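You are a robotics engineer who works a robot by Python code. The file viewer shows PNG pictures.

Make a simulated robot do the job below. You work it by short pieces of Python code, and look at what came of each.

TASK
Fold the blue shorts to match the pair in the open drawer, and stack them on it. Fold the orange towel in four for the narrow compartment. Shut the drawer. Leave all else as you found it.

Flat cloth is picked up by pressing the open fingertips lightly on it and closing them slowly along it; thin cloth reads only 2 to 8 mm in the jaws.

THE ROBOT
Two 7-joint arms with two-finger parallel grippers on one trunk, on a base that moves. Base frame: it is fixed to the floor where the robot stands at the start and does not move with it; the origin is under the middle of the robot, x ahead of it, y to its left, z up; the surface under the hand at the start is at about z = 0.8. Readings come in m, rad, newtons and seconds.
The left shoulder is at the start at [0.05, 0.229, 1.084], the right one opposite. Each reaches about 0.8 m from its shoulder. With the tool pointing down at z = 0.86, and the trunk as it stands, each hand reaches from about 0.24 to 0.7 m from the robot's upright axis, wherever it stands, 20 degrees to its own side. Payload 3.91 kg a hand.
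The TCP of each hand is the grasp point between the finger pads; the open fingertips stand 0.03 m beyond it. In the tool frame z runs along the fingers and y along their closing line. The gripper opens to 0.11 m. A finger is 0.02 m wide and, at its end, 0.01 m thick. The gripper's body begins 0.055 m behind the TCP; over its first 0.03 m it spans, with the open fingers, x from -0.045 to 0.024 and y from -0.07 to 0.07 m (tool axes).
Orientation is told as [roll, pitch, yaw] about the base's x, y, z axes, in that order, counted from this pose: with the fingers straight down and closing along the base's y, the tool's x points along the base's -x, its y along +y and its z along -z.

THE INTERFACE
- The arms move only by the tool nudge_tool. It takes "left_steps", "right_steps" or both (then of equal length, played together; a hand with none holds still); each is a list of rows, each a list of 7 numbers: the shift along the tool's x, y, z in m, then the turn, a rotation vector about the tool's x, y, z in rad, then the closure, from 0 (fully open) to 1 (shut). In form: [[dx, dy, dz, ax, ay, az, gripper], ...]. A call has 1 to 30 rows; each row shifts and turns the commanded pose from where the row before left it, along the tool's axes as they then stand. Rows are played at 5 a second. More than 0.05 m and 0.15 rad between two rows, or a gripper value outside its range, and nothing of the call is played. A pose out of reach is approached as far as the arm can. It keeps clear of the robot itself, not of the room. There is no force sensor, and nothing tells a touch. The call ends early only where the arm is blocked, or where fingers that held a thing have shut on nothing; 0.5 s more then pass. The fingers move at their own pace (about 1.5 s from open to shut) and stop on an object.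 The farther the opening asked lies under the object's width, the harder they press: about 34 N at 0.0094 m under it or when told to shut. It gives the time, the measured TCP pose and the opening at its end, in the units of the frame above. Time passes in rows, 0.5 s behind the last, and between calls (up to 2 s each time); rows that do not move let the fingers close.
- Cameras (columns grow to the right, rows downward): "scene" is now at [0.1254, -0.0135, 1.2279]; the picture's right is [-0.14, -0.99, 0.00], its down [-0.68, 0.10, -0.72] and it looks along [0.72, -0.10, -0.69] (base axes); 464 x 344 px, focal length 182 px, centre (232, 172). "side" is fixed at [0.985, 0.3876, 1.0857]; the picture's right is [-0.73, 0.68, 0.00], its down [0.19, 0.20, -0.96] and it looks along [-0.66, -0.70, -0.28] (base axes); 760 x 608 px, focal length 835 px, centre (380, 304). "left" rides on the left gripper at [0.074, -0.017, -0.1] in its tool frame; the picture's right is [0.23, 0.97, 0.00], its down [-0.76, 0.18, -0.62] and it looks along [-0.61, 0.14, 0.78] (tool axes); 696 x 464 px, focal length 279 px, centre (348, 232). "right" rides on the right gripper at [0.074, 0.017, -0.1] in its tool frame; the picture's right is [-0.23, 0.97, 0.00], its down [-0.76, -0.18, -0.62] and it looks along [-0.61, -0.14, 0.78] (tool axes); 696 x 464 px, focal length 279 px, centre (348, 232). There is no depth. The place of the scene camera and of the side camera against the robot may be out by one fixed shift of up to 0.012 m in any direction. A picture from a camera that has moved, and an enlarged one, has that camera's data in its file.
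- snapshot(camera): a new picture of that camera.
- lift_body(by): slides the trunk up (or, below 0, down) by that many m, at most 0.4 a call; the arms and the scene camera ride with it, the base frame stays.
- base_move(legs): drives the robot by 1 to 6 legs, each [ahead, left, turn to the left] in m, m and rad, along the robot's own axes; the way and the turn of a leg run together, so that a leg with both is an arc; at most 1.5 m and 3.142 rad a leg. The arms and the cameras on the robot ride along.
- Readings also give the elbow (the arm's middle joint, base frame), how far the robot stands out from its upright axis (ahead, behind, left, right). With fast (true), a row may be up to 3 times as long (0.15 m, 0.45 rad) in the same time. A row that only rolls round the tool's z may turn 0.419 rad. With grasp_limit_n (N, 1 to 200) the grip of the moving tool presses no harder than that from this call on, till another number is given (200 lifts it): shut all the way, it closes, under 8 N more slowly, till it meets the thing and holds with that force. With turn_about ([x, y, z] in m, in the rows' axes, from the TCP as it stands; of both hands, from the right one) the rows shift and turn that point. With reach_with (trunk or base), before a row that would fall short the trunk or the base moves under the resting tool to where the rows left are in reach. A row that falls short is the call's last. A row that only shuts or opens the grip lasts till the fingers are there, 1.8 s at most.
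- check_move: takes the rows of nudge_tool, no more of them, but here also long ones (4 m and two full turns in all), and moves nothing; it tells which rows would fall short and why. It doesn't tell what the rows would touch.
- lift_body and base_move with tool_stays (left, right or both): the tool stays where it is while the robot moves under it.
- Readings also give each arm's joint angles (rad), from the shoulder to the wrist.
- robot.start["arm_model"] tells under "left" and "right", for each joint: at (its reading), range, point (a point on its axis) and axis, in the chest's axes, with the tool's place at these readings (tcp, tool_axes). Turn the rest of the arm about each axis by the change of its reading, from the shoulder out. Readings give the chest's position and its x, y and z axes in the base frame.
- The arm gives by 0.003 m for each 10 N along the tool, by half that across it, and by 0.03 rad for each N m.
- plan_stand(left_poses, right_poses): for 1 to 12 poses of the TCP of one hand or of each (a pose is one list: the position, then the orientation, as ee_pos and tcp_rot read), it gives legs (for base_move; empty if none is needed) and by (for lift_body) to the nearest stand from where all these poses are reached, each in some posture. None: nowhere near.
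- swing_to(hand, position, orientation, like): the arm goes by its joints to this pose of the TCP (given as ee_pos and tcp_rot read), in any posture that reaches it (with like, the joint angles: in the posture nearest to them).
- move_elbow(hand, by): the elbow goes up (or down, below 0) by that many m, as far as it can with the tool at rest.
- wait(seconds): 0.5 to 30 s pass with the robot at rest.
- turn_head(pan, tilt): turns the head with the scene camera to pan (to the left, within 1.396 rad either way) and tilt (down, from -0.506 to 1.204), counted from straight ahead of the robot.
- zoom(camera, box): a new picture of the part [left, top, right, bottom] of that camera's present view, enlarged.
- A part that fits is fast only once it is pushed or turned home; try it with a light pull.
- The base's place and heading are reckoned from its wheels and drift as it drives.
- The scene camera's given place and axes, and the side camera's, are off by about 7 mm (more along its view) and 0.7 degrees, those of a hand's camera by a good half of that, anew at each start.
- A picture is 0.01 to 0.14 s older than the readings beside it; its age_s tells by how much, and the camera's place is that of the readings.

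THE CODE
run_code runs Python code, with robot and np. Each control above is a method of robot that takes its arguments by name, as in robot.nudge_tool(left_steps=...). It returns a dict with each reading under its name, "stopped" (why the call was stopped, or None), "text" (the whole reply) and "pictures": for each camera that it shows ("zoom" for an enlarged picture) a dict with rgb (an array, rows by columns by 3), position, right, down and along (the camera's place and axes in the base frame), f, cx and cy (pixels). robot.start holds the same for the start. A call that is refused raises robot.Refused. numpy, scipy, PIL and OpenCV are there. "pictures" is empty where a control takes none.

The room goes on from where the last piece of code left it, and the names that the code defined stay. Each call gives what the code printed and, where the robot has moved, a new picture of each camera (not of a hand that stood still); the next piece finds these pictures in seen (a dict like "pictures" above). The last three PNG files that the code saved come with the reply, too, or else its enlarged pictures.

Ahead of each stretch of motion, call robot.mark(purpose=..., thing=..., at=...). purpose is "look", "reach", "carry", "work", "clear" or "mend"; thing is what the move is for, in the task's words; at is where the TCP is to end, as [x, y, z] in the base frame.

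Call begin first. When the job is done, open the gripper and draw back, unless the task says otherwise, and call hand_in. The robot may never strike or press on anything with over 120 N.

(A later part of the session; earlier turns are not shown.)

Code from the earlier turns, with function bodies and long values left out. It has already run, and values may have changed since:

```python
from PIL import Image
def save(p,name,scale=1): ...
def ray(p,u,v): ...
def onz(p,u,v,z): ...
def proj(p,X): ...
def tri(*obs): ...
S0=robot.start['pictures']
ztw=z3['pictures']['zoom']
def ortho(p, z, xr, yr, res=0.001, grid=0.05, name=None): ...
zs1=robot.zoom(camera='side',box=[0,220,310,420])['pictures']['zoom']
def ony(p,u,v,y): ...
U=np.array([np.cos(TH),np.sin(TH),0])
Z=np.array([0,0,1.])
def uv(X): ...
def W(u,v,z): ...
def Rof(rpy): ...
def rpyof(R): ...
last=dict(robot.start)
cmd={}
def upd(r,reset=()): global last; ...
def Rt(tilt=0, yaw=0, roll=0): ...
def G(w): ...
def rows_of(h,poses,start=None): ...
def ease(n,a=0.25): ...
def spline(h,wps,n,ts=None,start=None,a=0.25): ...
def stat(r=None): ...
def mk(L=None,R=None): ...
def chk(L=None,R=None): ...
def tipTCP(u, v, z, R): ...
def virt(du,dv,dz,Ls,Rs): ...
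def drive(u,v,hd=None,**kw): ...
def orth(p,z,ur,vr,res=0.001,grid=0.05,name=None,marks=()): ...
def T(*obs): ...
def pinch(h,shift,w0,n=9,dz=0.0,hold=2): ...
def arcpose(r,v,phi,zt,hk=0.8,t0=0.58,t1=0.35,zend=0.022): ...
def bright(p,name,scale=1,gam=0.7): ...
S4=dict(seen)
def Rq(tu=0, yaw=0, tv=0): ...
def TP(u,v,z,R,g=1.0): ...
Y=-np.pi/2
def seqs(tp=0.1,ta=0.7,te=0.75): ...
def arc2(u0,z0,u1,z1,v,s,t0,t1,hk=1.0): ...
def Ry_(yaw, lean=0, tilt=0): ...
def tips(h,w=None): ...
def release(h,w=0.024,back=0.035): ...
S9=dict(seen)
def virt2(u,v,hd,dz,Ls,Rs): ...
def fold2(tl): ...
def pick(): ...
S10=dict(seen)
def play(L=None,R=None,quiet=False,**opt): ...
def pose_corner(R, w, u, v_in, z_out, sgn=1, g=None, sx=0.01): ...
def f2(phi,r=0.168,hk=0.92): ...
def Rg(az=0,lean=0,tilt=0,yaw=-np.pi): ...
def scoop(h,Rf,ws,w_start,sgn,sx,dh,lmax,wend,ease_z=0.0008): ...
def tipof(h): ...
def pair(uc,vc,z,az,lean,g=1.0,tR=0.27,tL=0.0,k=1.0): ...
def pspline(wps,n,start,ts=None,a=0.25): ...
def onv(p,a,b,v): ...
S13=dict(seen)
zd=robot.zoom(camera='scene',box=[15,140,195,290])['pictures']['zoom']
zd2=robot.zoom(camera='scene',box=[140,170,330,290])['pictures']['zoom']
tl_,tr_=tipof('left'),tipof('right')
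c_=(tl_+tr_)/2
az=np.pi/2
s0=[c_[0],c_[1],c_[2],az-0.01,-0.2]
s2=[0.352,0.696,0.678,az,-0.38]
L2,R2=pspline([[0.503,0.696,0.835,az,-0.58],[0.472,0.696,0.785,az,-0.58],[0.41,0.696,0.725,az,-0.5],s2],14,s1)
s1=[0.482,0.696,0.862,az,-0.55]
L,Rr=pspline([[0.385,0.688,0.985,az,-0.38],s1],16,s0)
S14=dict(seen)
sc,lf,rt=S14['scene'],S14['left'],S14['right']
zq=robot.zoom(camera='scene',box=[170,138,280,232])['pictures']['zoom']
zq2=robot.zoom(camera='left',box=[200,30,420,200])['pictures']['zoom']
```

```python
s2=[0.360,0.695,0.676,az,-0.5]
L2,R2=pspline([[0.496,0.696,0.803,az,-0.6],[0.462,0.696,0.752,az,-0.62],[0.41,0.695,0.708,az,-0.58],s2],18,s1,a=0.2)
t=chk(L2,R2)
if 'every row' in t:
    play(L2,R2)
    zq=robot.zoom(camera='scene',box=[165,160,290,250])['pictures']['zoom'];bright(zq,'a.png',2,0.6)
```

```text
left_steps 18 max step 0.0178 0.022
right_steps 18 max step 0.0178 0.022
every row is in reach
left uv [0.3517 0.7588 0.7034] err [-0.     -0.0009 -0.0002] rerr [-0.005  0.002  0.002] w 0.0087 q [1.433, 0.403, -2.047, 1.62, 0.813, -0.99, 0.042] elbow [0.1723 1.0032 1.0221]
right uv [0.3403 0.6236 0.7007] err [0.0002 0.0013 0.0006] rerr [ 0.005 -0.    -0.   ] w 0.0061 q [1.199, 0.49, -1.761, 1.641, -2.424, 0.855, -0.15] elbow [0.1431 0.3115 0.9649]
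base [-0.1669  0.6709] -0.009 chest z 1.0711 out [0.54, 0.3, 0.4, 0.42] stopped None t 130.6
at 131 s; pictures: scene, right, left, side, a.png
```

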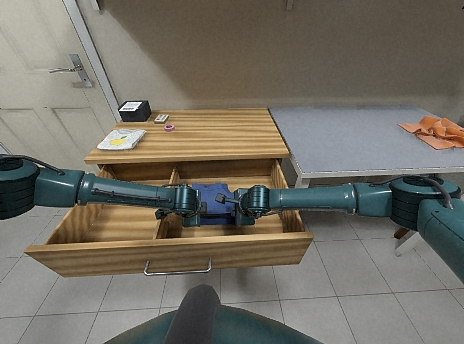

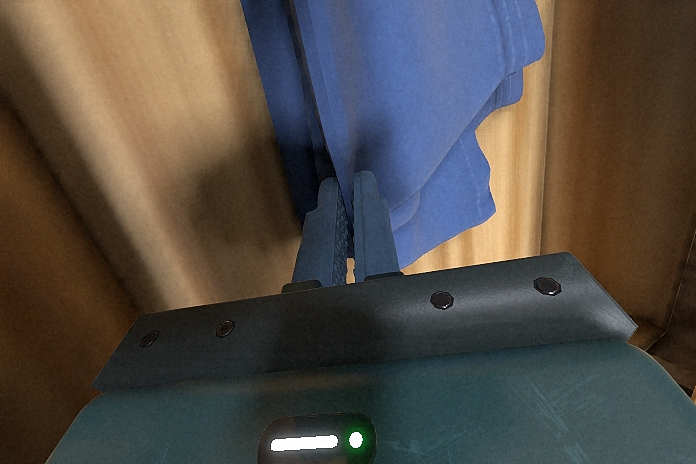

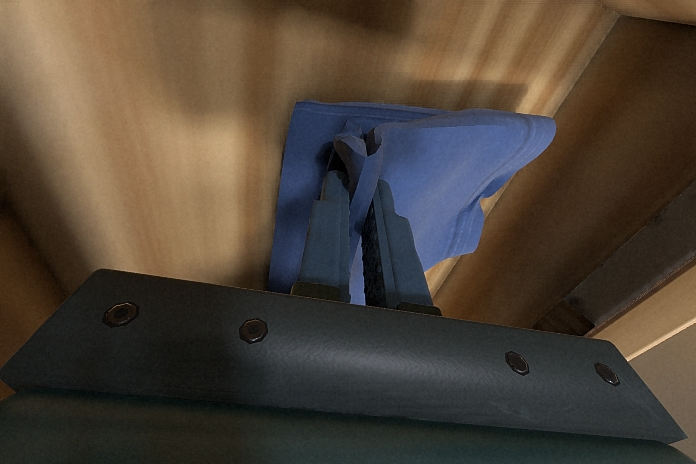

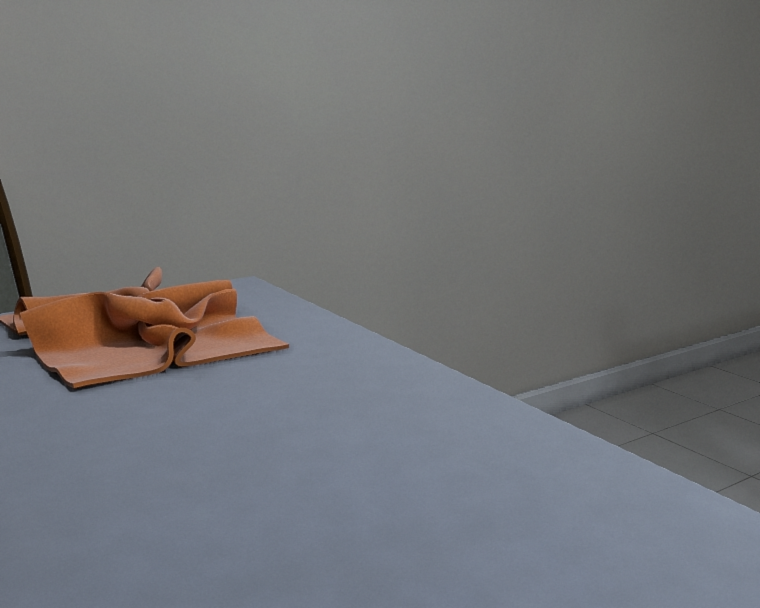

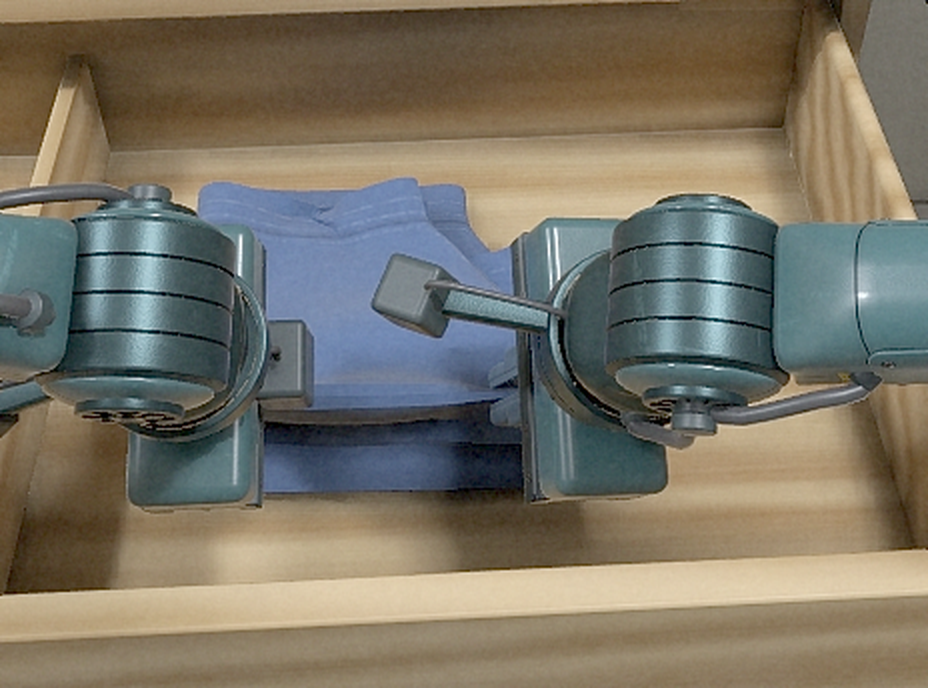

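```python
print('waist',uv(onz(zq,215/2,183/2,0.678)),uv(onz(zq,460/2,186/2,0.668)),'model fold',uv(onz(zq,400/2,491/2,0.645)))
def opn(h):
    p,R,g=cmd[h];z=R[:,2]
    o=[(p-0.004*Z,R,1.0),(p-0.005*Z,R,G(0.018)),(p-0.004*Z-0.002*U,R,G(0.03)),(p-0.003*Z-0.004*U,R,G(0.036))]
    return o
L=opn('left');Rr=opn('right')
g_=G(0.04)
a1,b1=pair(0.338,0.695,0.715,az,-0.36,g_);a2,b2=pair(0.335,0.695,0.80,az,-0.2,g_,k=1.25);a3,b3=pair(0.33,0.69,0.93,az,-0.1,G(0.05),k=2.3,tR=0.1)
L+=spline('left',[a1,a2,a3],14,start=L[-1],a=0.2);Rr+=spline('right',[b1,b2,b3],14,start=Rr[-1],a=0.2)
t=chk(L,Rr)
if 'every row' in t:
    robot.mark(purpose='clear',thing='the stacked blue shorts',at=list(Rr[-1][0]))
    play(L,Rr)
    zq=robot.zoom(camera='scene',box=[165,160,290,250])['pictures']['zoom'];bright(zq,'a.png',2,0.6)
```

```text
waist [0.5113 0.7948 0.678 ] [0.5111 0.6561 0.668 ] model fold [0.3276 0.692  0.645 ]
left_steps 18 max step 0.0237 0.063
right_steps 18 max step 0.0237 0.063
every row is in reach
left uv [0.3408 0.8397 0.9635] err [-0.0002  0.001   0.0007] rerr [-0.002 -0.001  0.001] w 0.0502 q [1.89, 0.654, -1.761, 1.621, 1.74, -1.506, -0.621] elbow [0.1301 1.0717 1.1491]
right uv [0.3129 0.5383 0.9572] err [-0.0001  0.      0.0005] rerr [ 0.006  0.002 -0.001] w 0.0505 q [1.709, 0.661, -1.518, 1.731, -1.477, 1.55, -0.501] elbow [0.136  0.266  1.1081]
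base [-0.167   0.6709] -0.009 chest z 1.0716 out [0.56, 0.3, 0.47, 0.47] stopped None t 135.6
at 136 s; pictures: scene, right, left, side, a.png
```

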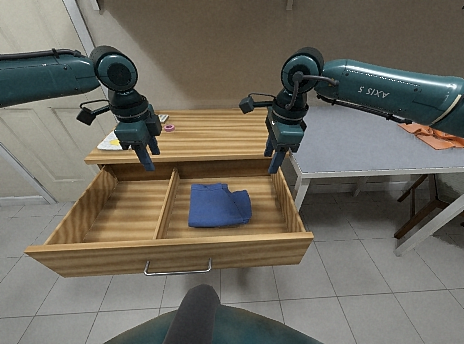

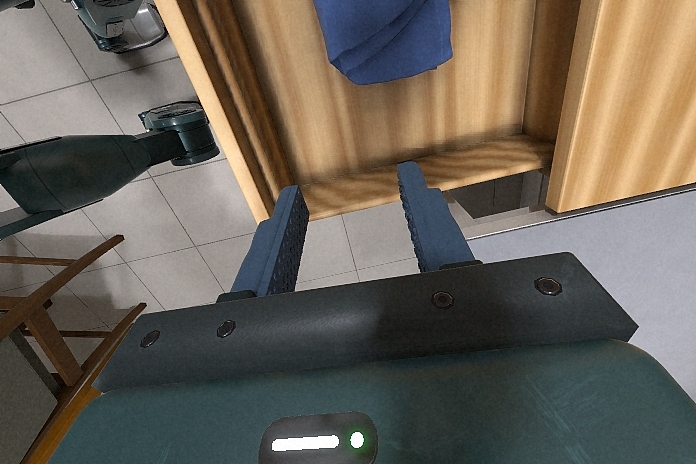

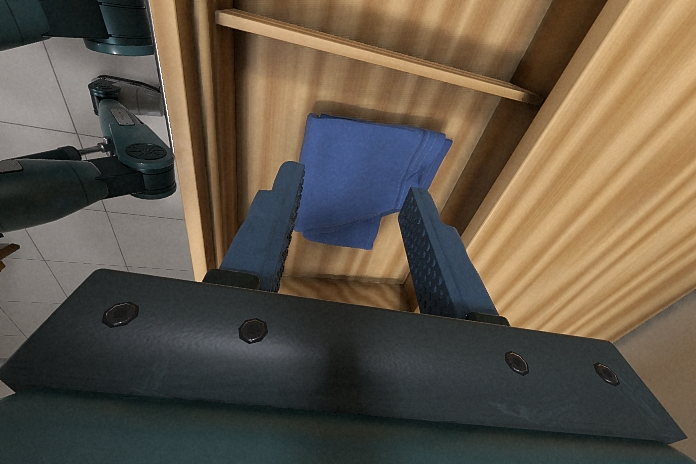

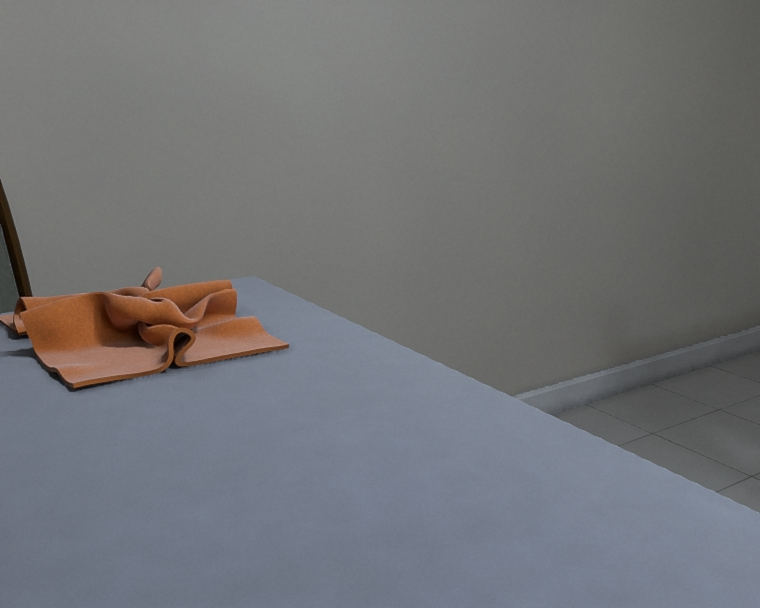

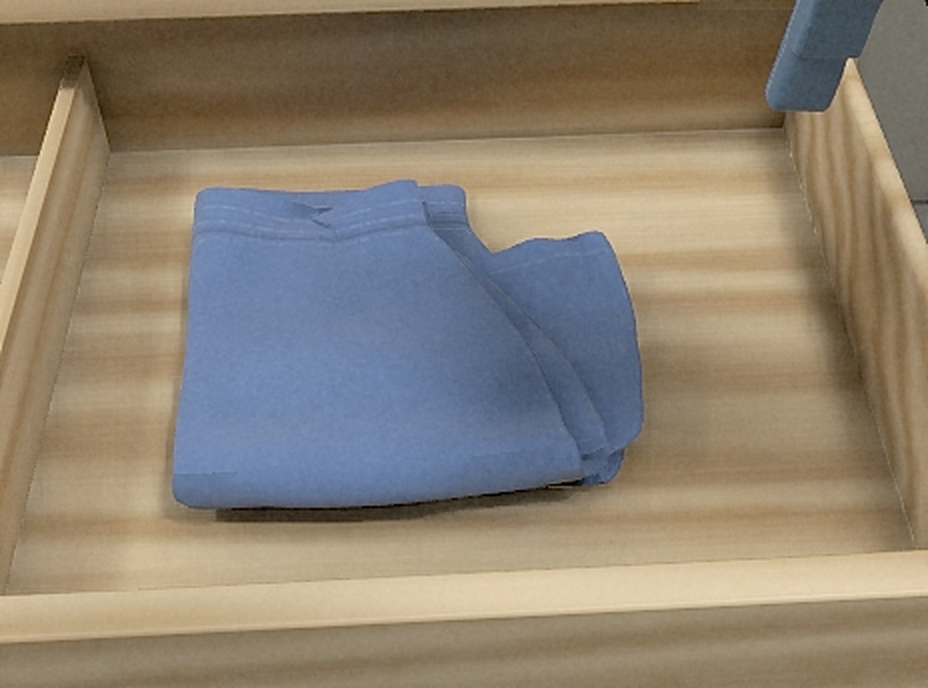

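```python
S15=dict(seen)
za_=robot.zoom(camera='left',box=[270,90,480,260])['pictures']['zoom'];bright(za_,'a.png',1.3,0.6)
zb_=robot.zoom(camera='right',box=[290,0,480,110])['pictures']['zoom'];bright(zb_,'b.png',1.3,0.6)
im=orth(zq,0.67,(0.25,0.62),(0.5,0.88),0.0005,marks=[(0.335,0.792),(0.54,0.793),(0.535,0.648),(0.468,0.58),(0.452,0.562),(0.33,0.585)]);Image.fromarray((255*(im/255)**0.7).astype(np.uint8)).save('c.png')
print('chair',[uv(onz(S15['right'],a,b,0)) for a,b in ((122,237),(145,305))])
```

```text
chair [array([-0.6871,  0.1834,  0.    ]), array([-0.8276, -0.1932,  0.    ])]
at 136 s; pictures: a.png, b.png, c.png
```

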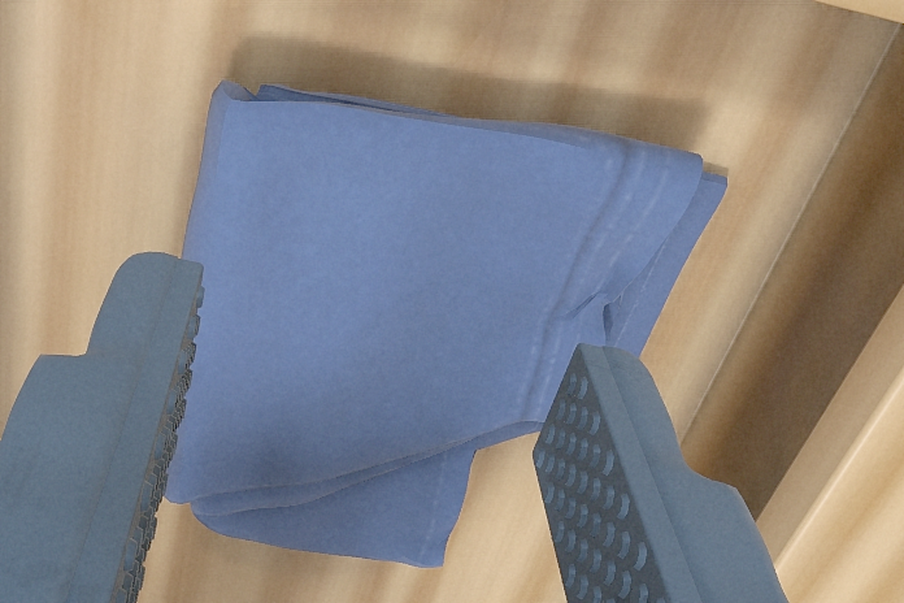

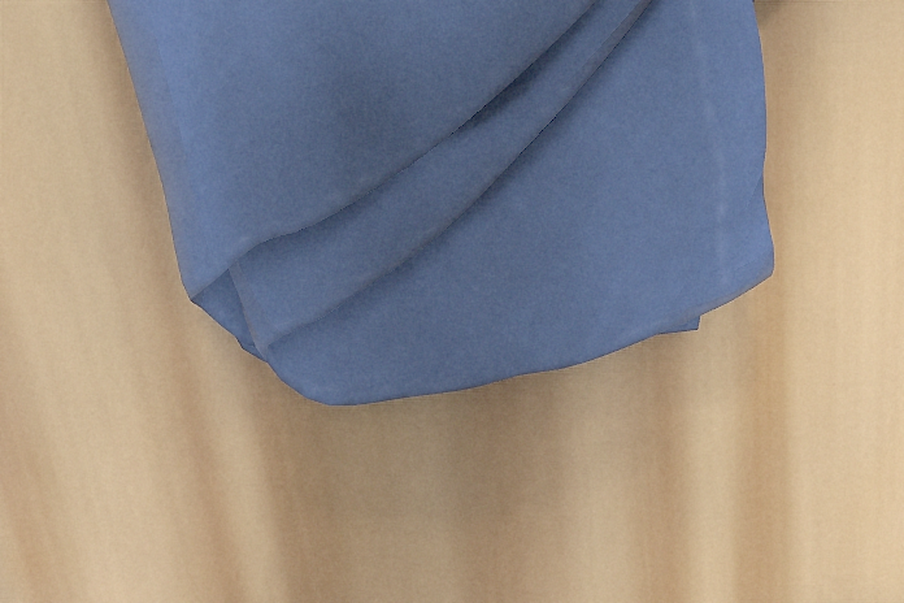

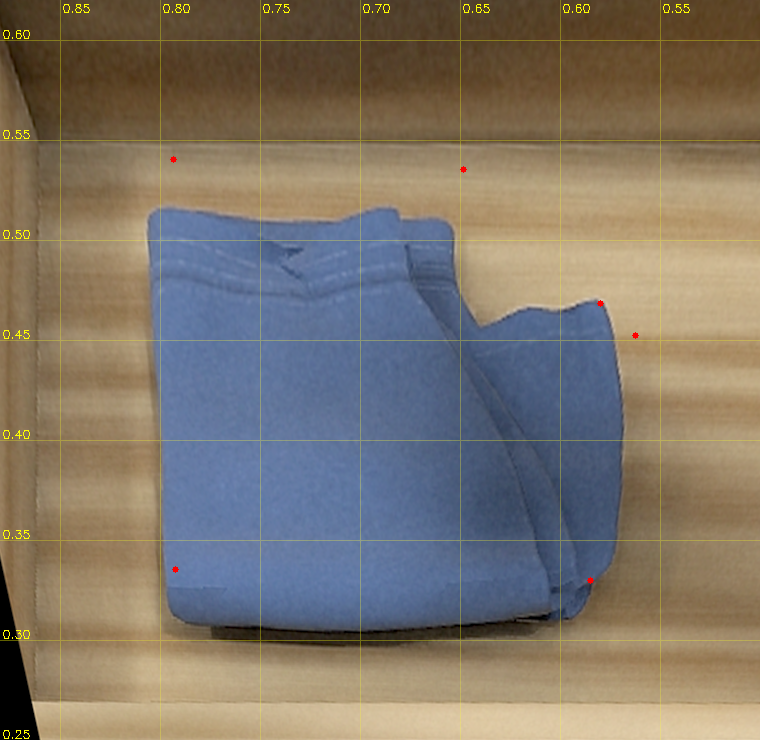

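```python
def line3(pa,a1,a2,pb,b1,b2):
    def pl(p,q1,q2):
        o,d1=ray(p,*q1);_,d2=ray(p,*q2);n=np.cross(d1,d2);return n/np.linalg.norm(n),o
    n1,o1=pl(pa,a1,a2);n2,o2=pl(pb,b1,b2);d=np.cross(n1,n2);d/=np.linalg.norm(d)
    out=[]
    for z_ in (0,0.4,0.8,1.0,1.2):
        out.append(uv(np.linalg.solve(np.array([n1,n2,Z]),[n1@o1,n2@o2,z_])))
    return np.array(out)
print(line3(S10['scene'],(408,172),(458,102),S10['side'],(24,295),(2,200)))
print(line3(S10['scene'],(408,172),(458,102),S0['scene'],(383,167),(418,119)))
save(S10['scene'],'a.png',2)
# towel corners
print('near left',T((S4['right'],212,45),(S0['side'],289,345)),'far left',T((S9['right'],262,224),(S0['side'],73,389)))
print('near right',uv(onz(S0['right'],106,265,0.803)),uv(onz(ztw,358,185,0.803)))
for a,b in ((272,700),(400,680),(590,645),(628,600),(630,520),(665,490),(710,520),(680,570),(645,605),(665,622),(850,585),(1062,552)):
    print(onv(zs1,a/1.5,b/1.5,-0.20),end=' ')
pts=np.array([onv(zs1,a/1.5,b/1.5,-0.20) for a,b in ((272,697),(400,674),(560,648),(605,630),(628,595),(628,530),(645,500),(680,493),(708,515),(700,545),(660,585),(648,610),(668,620),(850,584),(1062,552))])
print('\nlen',np.linalg.norm(np.diff(pts,axis=0),axis=1).sum())
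```

```text
[[ 0.6362 -0.5693  0.    ]
 [ 0.6738 -0.5749  0.4   ]
 [ 0.7115 -0.5805  0.8   ]
 [ 0.7303 -0.5833  1.    ]
 [ 0.7492 -0.5861  1.2   ]]
[[ 0.6506 -0.5886  0.    ]
 [ 0.7677 -0.7     0.4   ]
 [ 0.8847 -0.8115  0.8   ]
 [ 0.9432 -0.8672  1.    ]
 [ 1.0017 -0.9229  1.2   ]]
near left (array([ 0.529 , -0.2008,  0.8033]), array([0.0008, 0.0008])) far left (array([ 0.7438, -0.2116,  0.7956]), array([0.0048, 0.0048]))
near right [ 0.5602 -0.476   0.803 ] [ 0.5697 -0.4779  0.803 ]
[ 0.7481 -0.2     0.8068] [ 0.7171 -0.2     0.8052] [ 0.6682 -0.2     0.8042] [ 0.6572 -0.2     0.8143] [ 0.6552 -0.2     0.8358] [ 0.6453 -0.2     0.8421] [ 0.6336 -0.2     0.8318] [ 0.6427 -0.2     0.8197] [ 0.6528 -0.2     0.812 ] [ 0.6477 -0.2     0.8063] [ 0.5953 -0.2     0.8061] [ 0.5305 -0.2     0.803 ] 
len 0.2941508458072752
at 136 s; pictures: a.png
```

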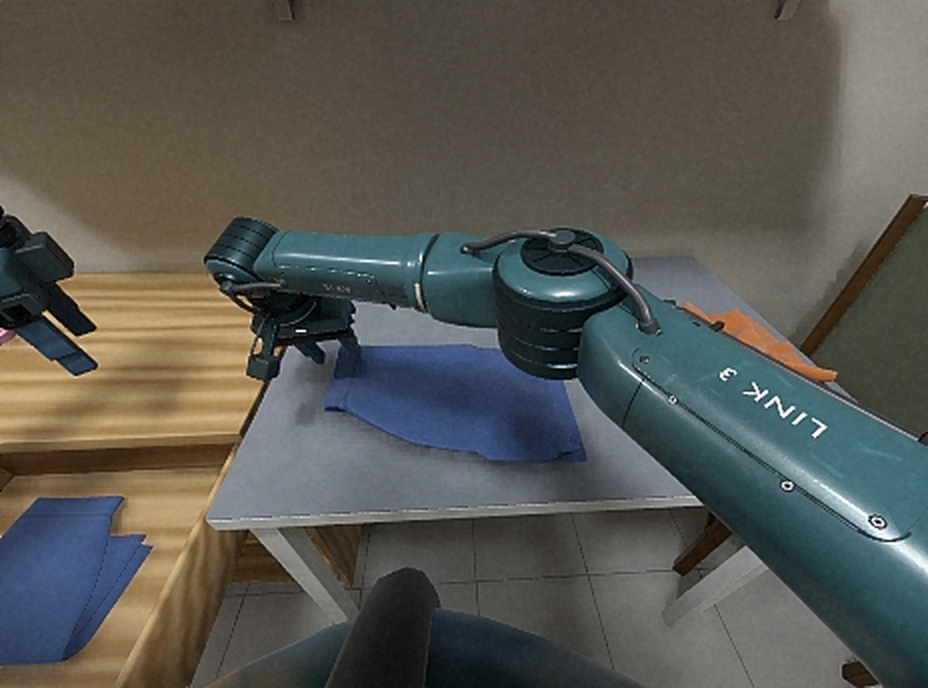

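```python
robot.mark(purpose='reach',thing='the orange towel',at=list(W(0.53,-0.33,0.96)))
r=robot.base_move(legs=[[0.0,-0.42,0.0],[0.222,-0.45,0.009]]);upd(r,('left','right'));stat()
```

```text
left uv [ 0.5659 -0.0207  0.9633] err [0. 0. 0.] rerr [0. 0. 0.] w 0.0502 q [1.888, 0.654, -1.761, 1.621, 1.74, -1.506, -0.621] elbow [0.3532 0.2096 1.1491]
right uv [ 0.5413 -0.3223  0.957 ] err [0. 0. 0.] rerr [0. 0. 0.] w 0.0505 q [1.707, 0.661, -1.518, 1.73, -1.478, 1.548, -0.501] elbow [ 0.367  -0.5968  1.108 ]
base [ 0.0601 -0.1932] 0.008 chest z 1.0716 out [0.56, 0.3, 0.47, 0.47] stopped None t 143.9
at 144 s; pictures: scene, right, left, side
```

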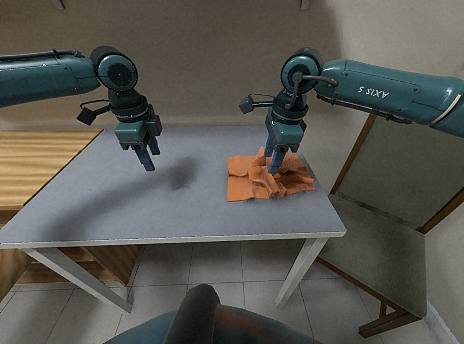

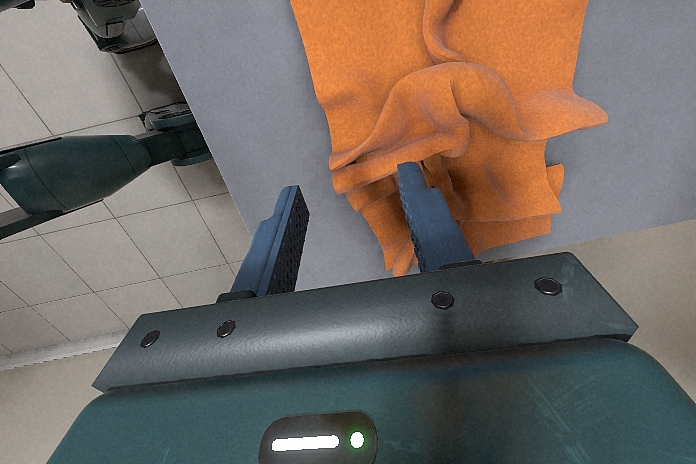

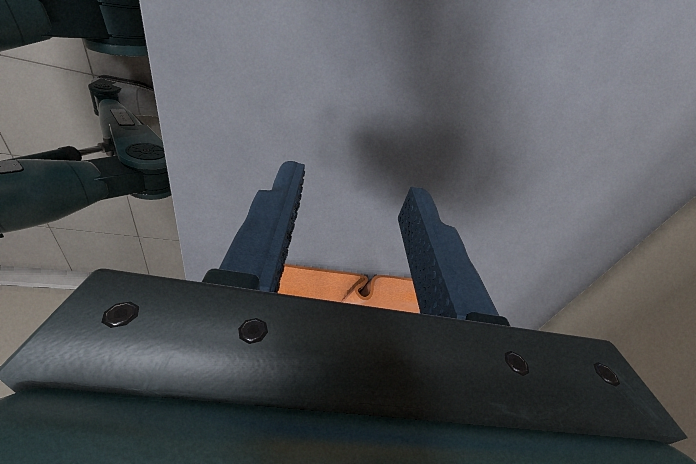

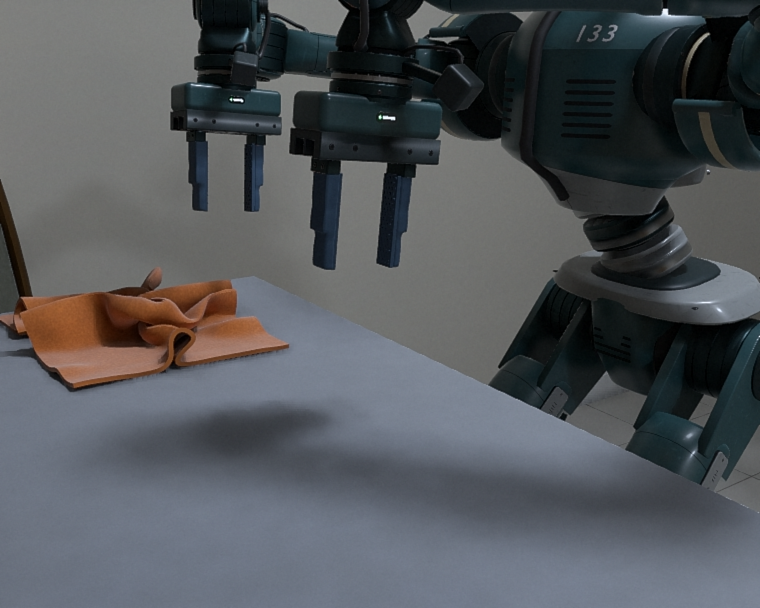

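```python
S16=dict(seen);sc,lf,rt=S16['scene'],S16['left'],S16['right']
zq=robot.zoom(camera='scene',box=[220,135,330,217])['pictures']['zoom'];bright(zq,'a.png',2,0.8)
zq2=robot.zoom(camera='right',box=[320,150,470,290])['pictures']['zoom'];bright(zq2,'b.png',1.3,0.7)
zq3=robot.zoom(camera='scene',box=[262,160,340,218])['pictures']['zoom'];bright(zq3,'c.png',2,0.8)
print('table corner',uv(onz(sc,346,231,0.8)),'edge',uv(onz(sc,100,240,0.8)),uv(onz(rt,190,110,0.796)),uv(onz(lf,165,150,0.801)))
print('near left',uv(onz(sc,228,201,0.803)),'right cam corner',uv(onz(rt,387,270,0.80)))
```

```text
table corner [ 0.423 -0.501  0.8  ] edge [0.4261 0.1138 0.8   ] [ 0.4249 -0.2673  0.796 ] [ 0.4252 -0.0854  0.801 ]
near left [ 0.532 -0.203  0.803] right cam corner [ 0.5652 -0.4864  0.8   ]
at 144 s; pictures: a.png, b.png, c.png
```

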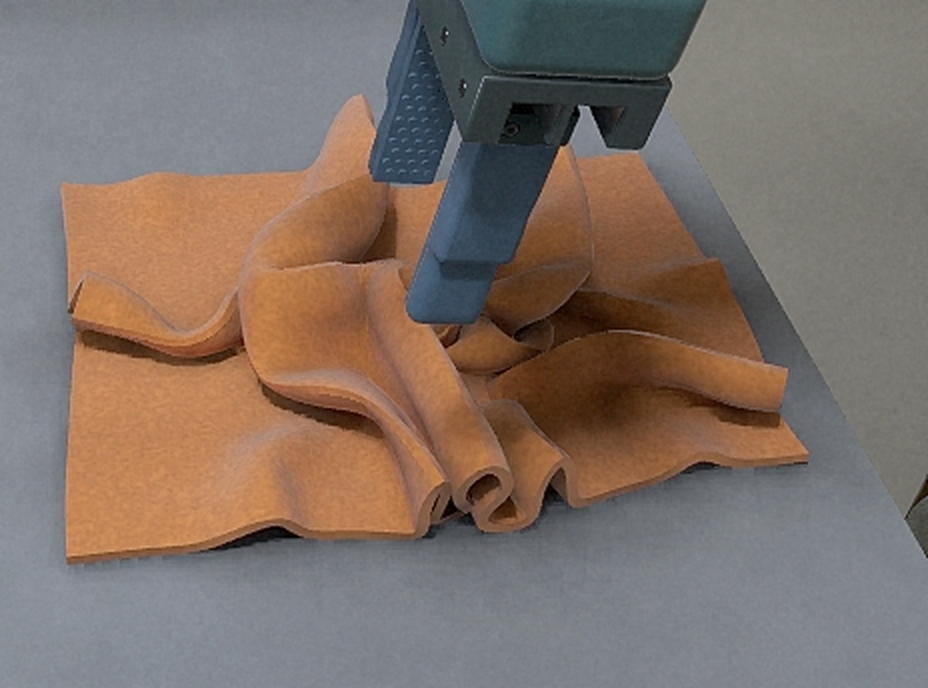

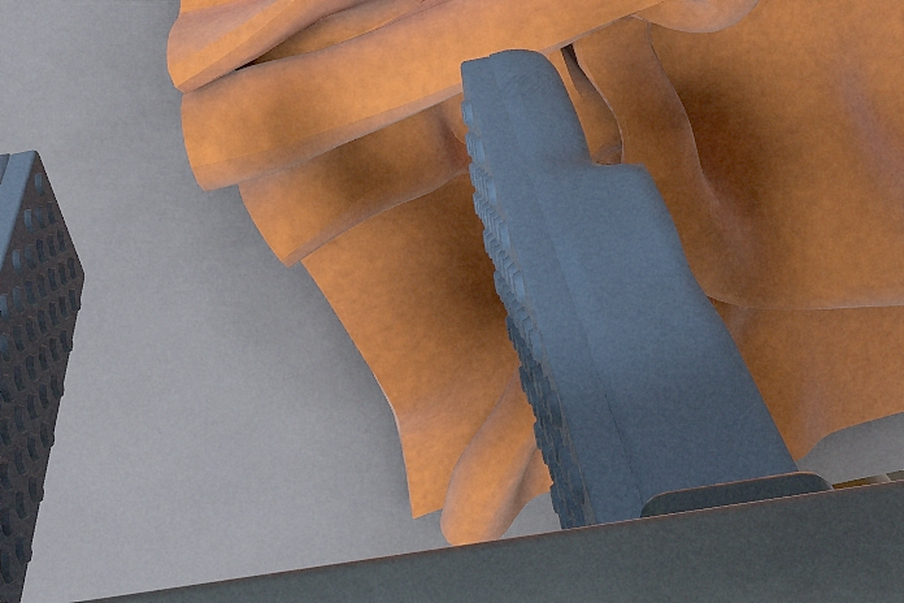

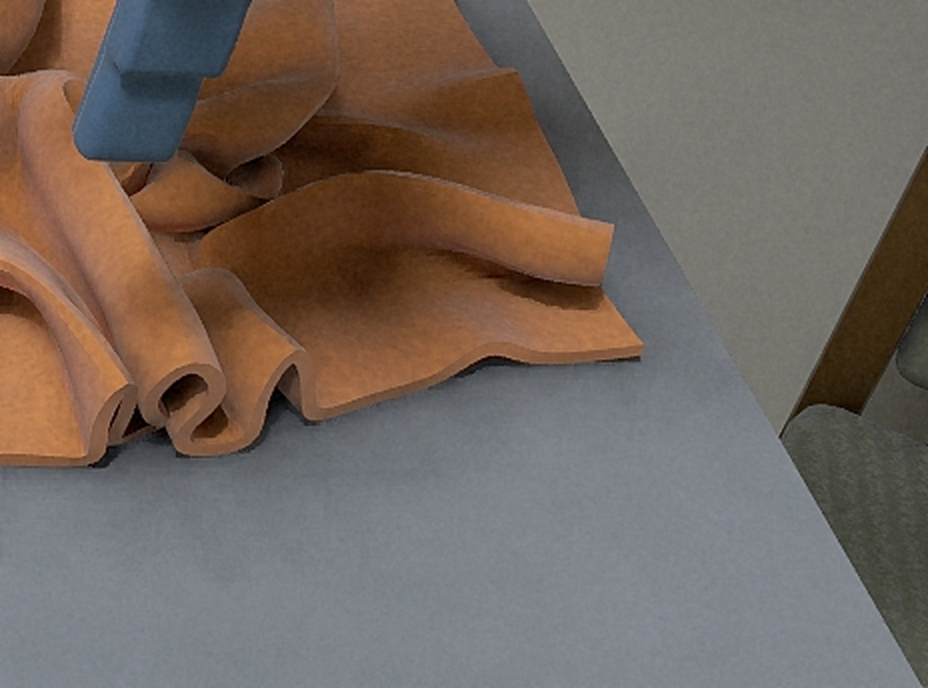

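```python
w0=0.032
RT=Rq(0.13,Y)
preL=TP(0.538,-0.219,0.84,RT,G(w0));preR=TP(0.562,-0.467,0.84,RT,G(w0))
L=spline('left',[TP(0.545,-0.16,0.895,Rq(0.12,Y),G(0.04)),preL],12)
Rr=spline('right',[TP(0.545,-0.43,0.90,Rq(0.12,Y,0.03),G(0.04)),preR],12)
t=chk(L,Rr)
if 'every row' in t:
    robot.mark(purpose='reach',thing='the near corners of the orange towel',at=list(preR[0]))
    play(L,Rr)
    zl=robot.zoom(camera='left',box=[250,70,460,220])['pictures']['zoom'];bright(zl,'a.png',1.2,0.7)
    zr=robot.zoom(camera='right',box=[250,70,460,220])['pictures']['zoom'];bright(zr,'b.png',1.2,0.7)
```

```text
left_steps 12 max step 0.0237 0.004
right_steps 12 max step 0.0205 0.015
every row is in reach
left uv [ 0.5336 -0.2196  0.8697] err [-0.0005 -0.0006 -0.    ] rerr [ 0.006 -0.003  0.004] w 0.0319 q [1.724, 0.138, -1.806, 1.494, 1.609, -1.346, -0.225] elbow [0.4148 0.0594 1.1139]
right uv [ 0.5585 -0.4673  0.8697] err [ 0.0004 -0.0003 -0.    ] rerr [ 0.001  0.004 -0.   ] w 0.0338 q [1.559, 0.958, -1.597, 1.733, -1.672, 1.447, -0.78] elbow [ 0.3074 -0.6647  1.069 ]
base [ 0.0603 -0.1933] 0.008 chest z 1.0715 out [0.55, 0.3, 0.31, 0.54] stopped None t 146.8
at 147 s; pictures: scene, right, left, side, a.png, b.png
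```

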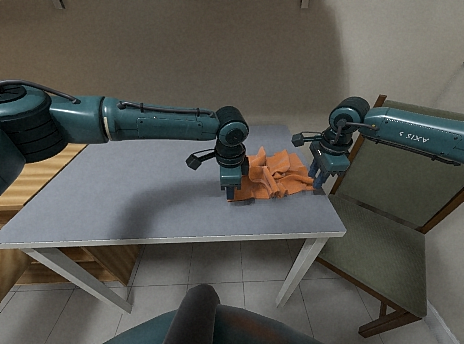

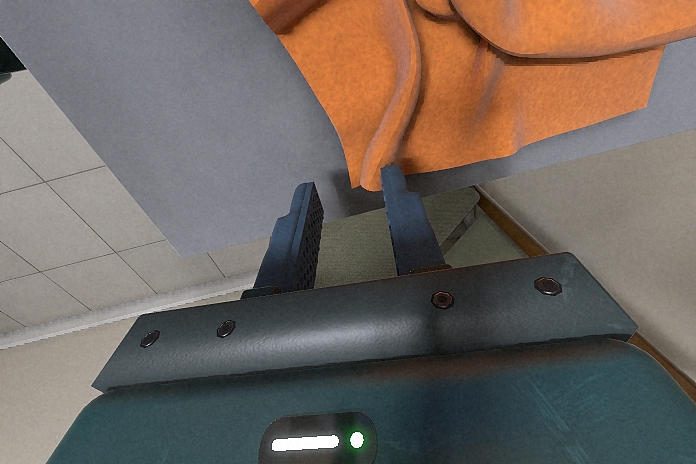

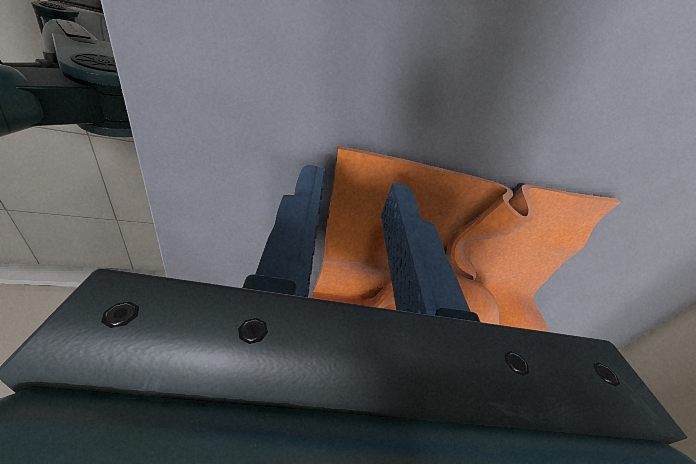

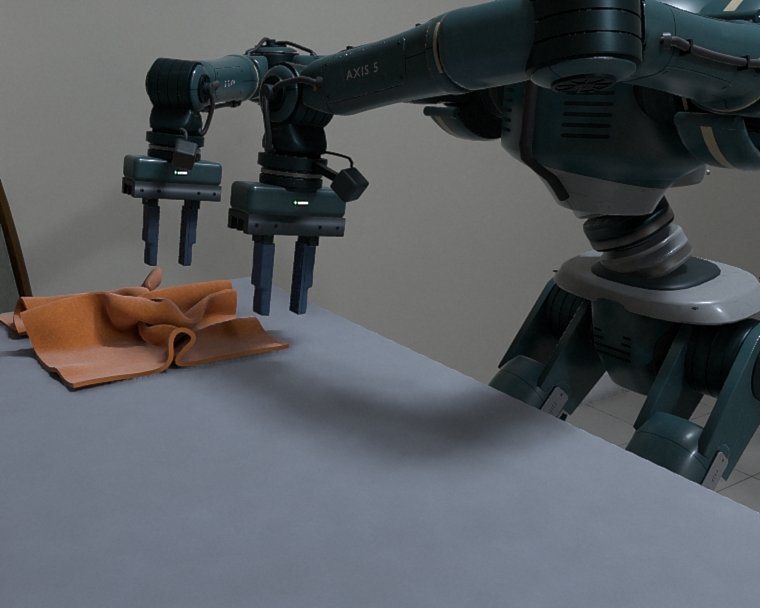

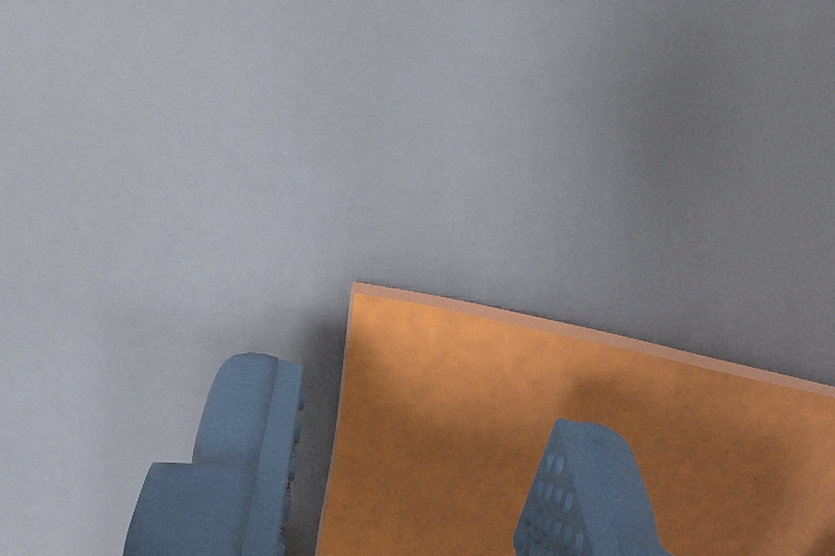

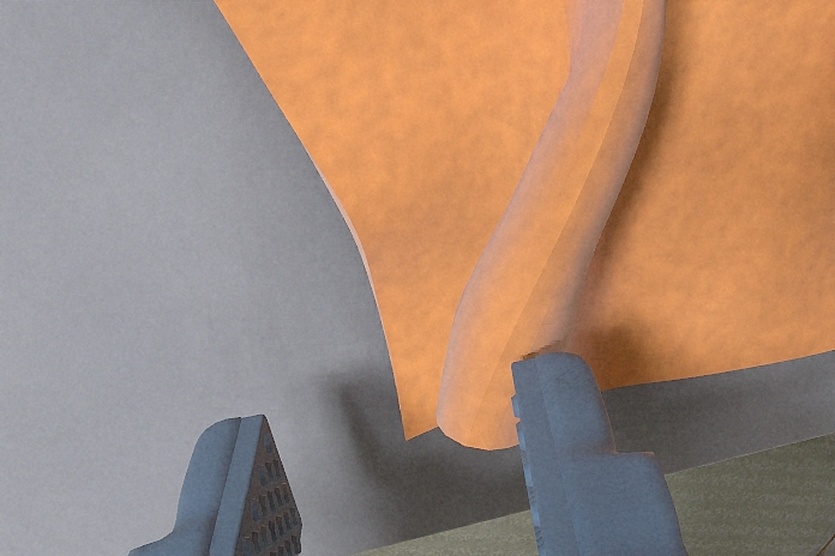

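```python
S17=dict(seen)
CORR={}
for h,pz,obs in (('left',zl,((302,363),(560,420))),('right',zr,((265,415),(512,363)))):
    p=np.array(last[h+'_ee_pos']);R=Rof(last[h+'_tcp_rot']);w=last[h+'_width'];es=[]
    for s,(a,b) in zip((-1,1),obs):
        X=p+R@np.array([0.0095,s*w/2,0.0295]);o,d=ray(pz,a/1.2,b/1.2)
        e=(X-o)-d*((X-o)@d);es.append(R.T@e);print(h,s,R.T@e)
    CORR[h]=np.mean(es,axis=0)
def cam(p,h,r=None):
    r=r or last;q=dict(p);q['position']=np.array(p['position'])+Rof(r[h+'_tcp_rot'])@CORR[h];return q
zlc,zrc=cam(zl,'left'),cam(zr,'right')
print('L corner',uv(onz(zlc,355/1.2,293/1.2,0.805)),'edge',uv(onz(zlc,343/1.2,400/1.2,0.805)),uv(onz(zlc,320/1.2,550/1.2,0.805)))
print('R corner',uv(onz(zrc,406/1.2,441/1.2,0.80)),'edge',[uv(onz(zrc,a/1.2,b/1.2,0.801)) for a,b in ((385,335),(358,240),(300,140))])
print('ridge end',T((zr,440/1.2,428/1.2),(zq3,601/2,286/2)),'ridge near face',[uv(onz(zrc,a/1.2,b/1.2,0.822)) for a,b in ((438,420),(455,315),(500,215),(545,115))])
print(tips('left'),tips('right'))
```

```text
left -1 [-0.0007 -0.0015 -0.0003]
left 1 [-0.0011 -0.0058  0.0012]
right -1 [-0.0012 -0.0007 -0.0008]
right 1 [-0.0012 -0.002  -0.0006]
L corner [ 0.5308 -0.2123  0.805 ] edge [ 0.5328 -0.2317  0.805 ] [ 0.535  -0.2643  0.805 ]
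R corner [ 0.5635 -0.4888  0.8   ] edge [array([ 0.5645, -0.4671,  0.801 ]), array([ 0.5641, -0.45  ,  0.801 ]), array([ 0.5592, -0.4328,  0.801 ])]
ridge end (array([ 0.5709, -0.4684,  0.824 ]), array([0.0043, 0.0043])) ridge near face [array([ 0.5691, -0.4744,  0.822 ]), array([ 0.5752, -0.4579,  0.822 ]), array([ 0.5844, -0.4451,  0.822 ]), array([ 0.5927, -0.4335,  0.822 ])]
[array([ 0.5217, -0.2195,  0.8379]), array([ 0.5534, -0.2194,  0.8421])] [array([ 0.5455, -0.4673,  0.8378]), array([ 0.579 , -0.4673,  0.8421])]
at 147 s; pictures: none, as the robot has not moved
```

```python
upd(last,('left','right'))
w0=0.031;ln0=np.arcsin(0.0045/(w0+0.005));RT=Rq(ln0,Y)
print(uv(RT[:,1]))
gl=pose_corner(RT,w0,0.558,-0.228,0.8000,sgn=-1,sx=0.0);gr=pose_corner(RT,w0,0.583,-0.447,0.7950,sgn=-1,sx=0.0)
sh=lambda P,d:(P[0]+W(*d),P[1],P[2])
L=spline('left',[sh(gl,(0,0,0.016)),gl],10,ts=[0,0.5,1])
Rr=spline('right',[sh(gr,(-0.019,0,0.022)),sh(gr,(-0.014,0,0.009)),sh(gr,(-0.001,0,0.007)),gr],10,ts=[0,0.3,0.5,0.78,1],a=0.15)
t=chk(L,Rr)
if 'every row' in t:
    play(L,Rr)
    bright(robot.zoom(camera='left',box=[250,90,460,240])['pictures']['zoom'],'a.png',1.2,0.7)
    bright(robot.zoom(camera='right',box=[250,90,460,240])['pictures']['zoom'],'b.png',1.2,0.7)
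```

```text
[0.9922 0.     0.125 ]
left_steps 10 max step 0.0062 0.003
right_steps 10 max step 0.0138 0.0
every row is in reach
left uv [ 0.5392 -0.2278  0.8351] err [0.0004 0.0002 0.0028] rerr [-0.002  0.004 -0.003] w 0.0319 q [1.662, 0.098, -1.847, 1.428, 1.581, -1.286, -0.248] elbow [0.4176 0.0478 1.0952]
right uv [ 0.5634 -0.4469  0.83  ] err [-0.0005  0.0001  0.0027] rerr [-0.003 -0.008  0.001] w 0.0304 q [1.51, 0.894, -1.66, 1.707, -1.728, 1.353, -0.728] elbow [ 0.3227 -0.6512  1.058 ]
base [ 0.0603 -0.1933] 0.008 chest z 1.0722 out [0.55, 0.3, 0.3, 0.52] stopped None t 149.2
at 149 s; pictures: scene, right, left, side, a.png, b.png
```

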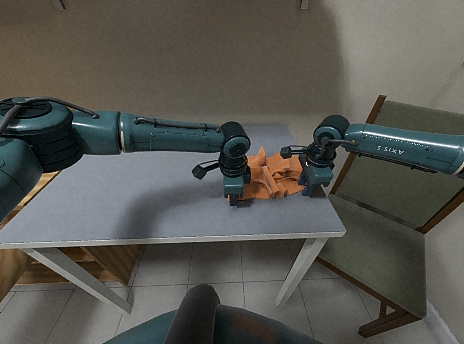

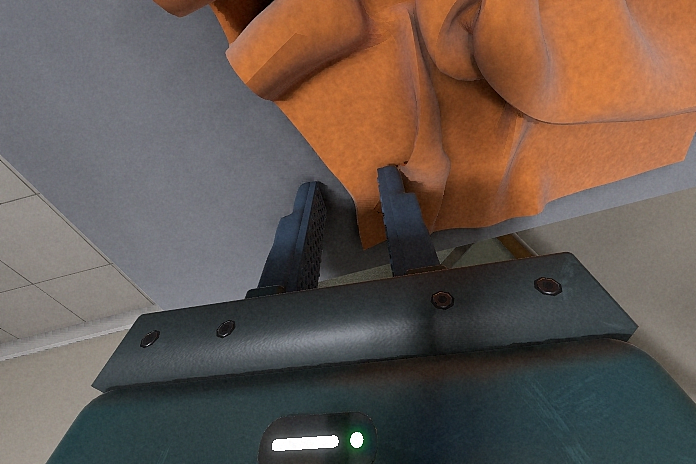

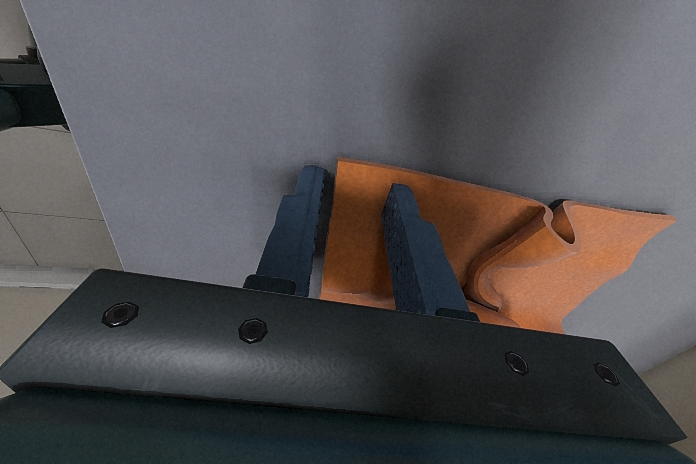

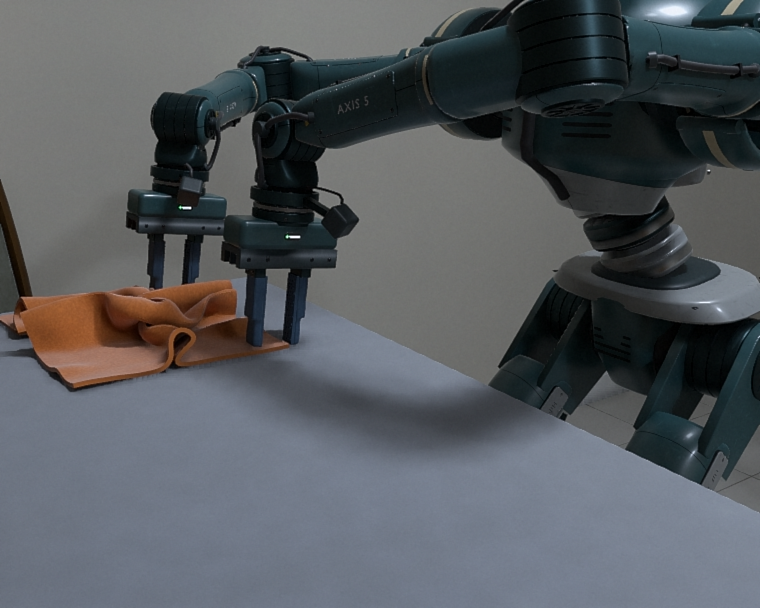

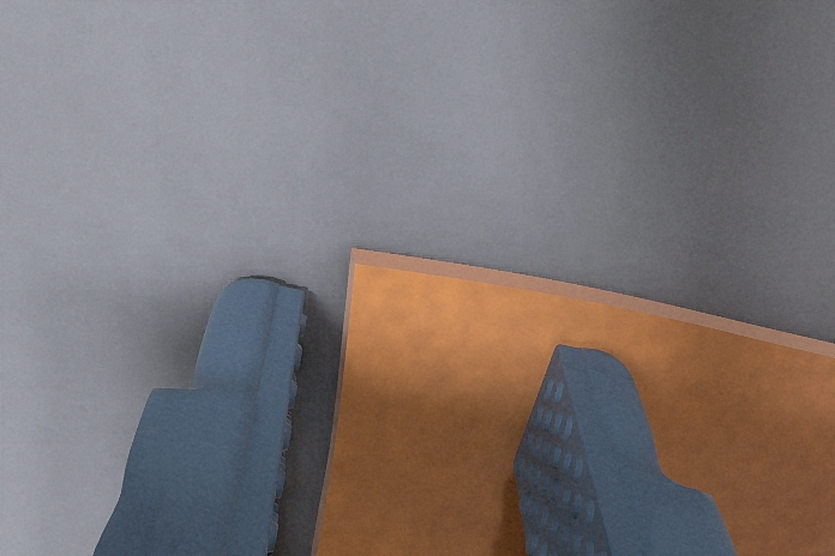

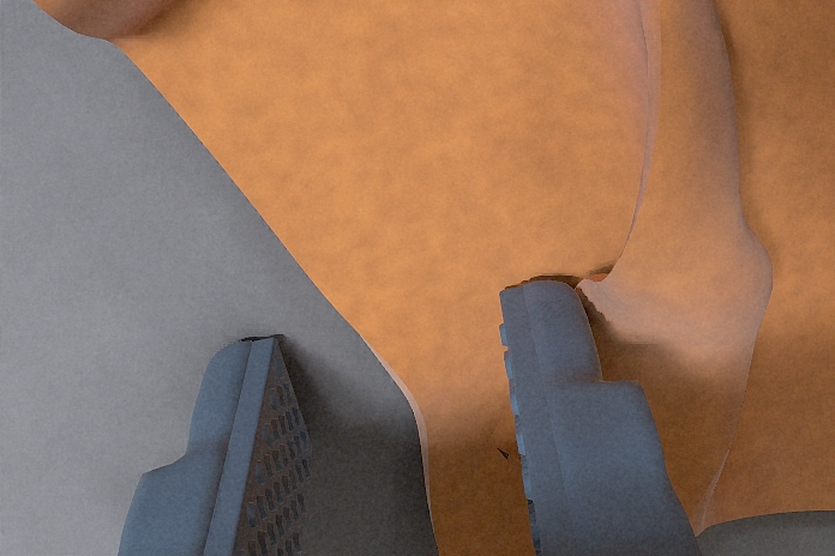

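```python
ws=[0.027,0.023,0.019,0.015,0.011,0.006]
L=scoop('left',lambda l:Rq(l,Y),ws,w0,-1,0.0,0.0048,0.33,0.006);Rr=scoop('right',lambda l:Rq(l,Y),ws,w0,-1,0.0,0.0048,0.33,0.006)
t=chk(L,Rr)
if 'every row' in t:
    robot.mark(purpose='work',thing='pinch the near corners of the orange towel',at=list(Rr[-1][0]))
    play(L,Rr)
    bright(robot.zoom(camera='left',box=[250,90,460,240])['pictures']['zoom'],'a.png',1.2,0.7)
    bright(robot.zoom(camera='right',box=[250,90,460,240])['pictures']['zoom'],'b.png',1.2,0.7)
```

```text
left_steps 8 max step 0.0017 0.062
right_steps 8 max step 0.0017 0.062
every row is in reach
left uv [ 0.5453 -0.2283  0.8356] err [-0.0002 -0.0003  0.0029] rerr [-0.005 -0.001 -0.008] w 0.0034 q [1.7, 0.112, -1.904, 1.562, 1.361, -1.21, -0.059] elbow [0.4172 0.0516 1.105 ]
right uv [ 0.5686 -0.4468  0.8291] err [-0.0019  0.0002  0.0014] rerr [-0.001 -0.003  0.001] w 0.0076 q [1.487, 0.962, -1.667, 1.84, -1.937, 1.225, -0.609] elbow [ 0.3056 -0.6651  1.054 ]
base [ 0.0603 -0.1933] 0.008 chest z 1.0721 out [0.54, 0.3, 0.31, 0.54] stopped None t 156.1
at 156 s; pictures: scene, right, left, side, a.png, b.png
```

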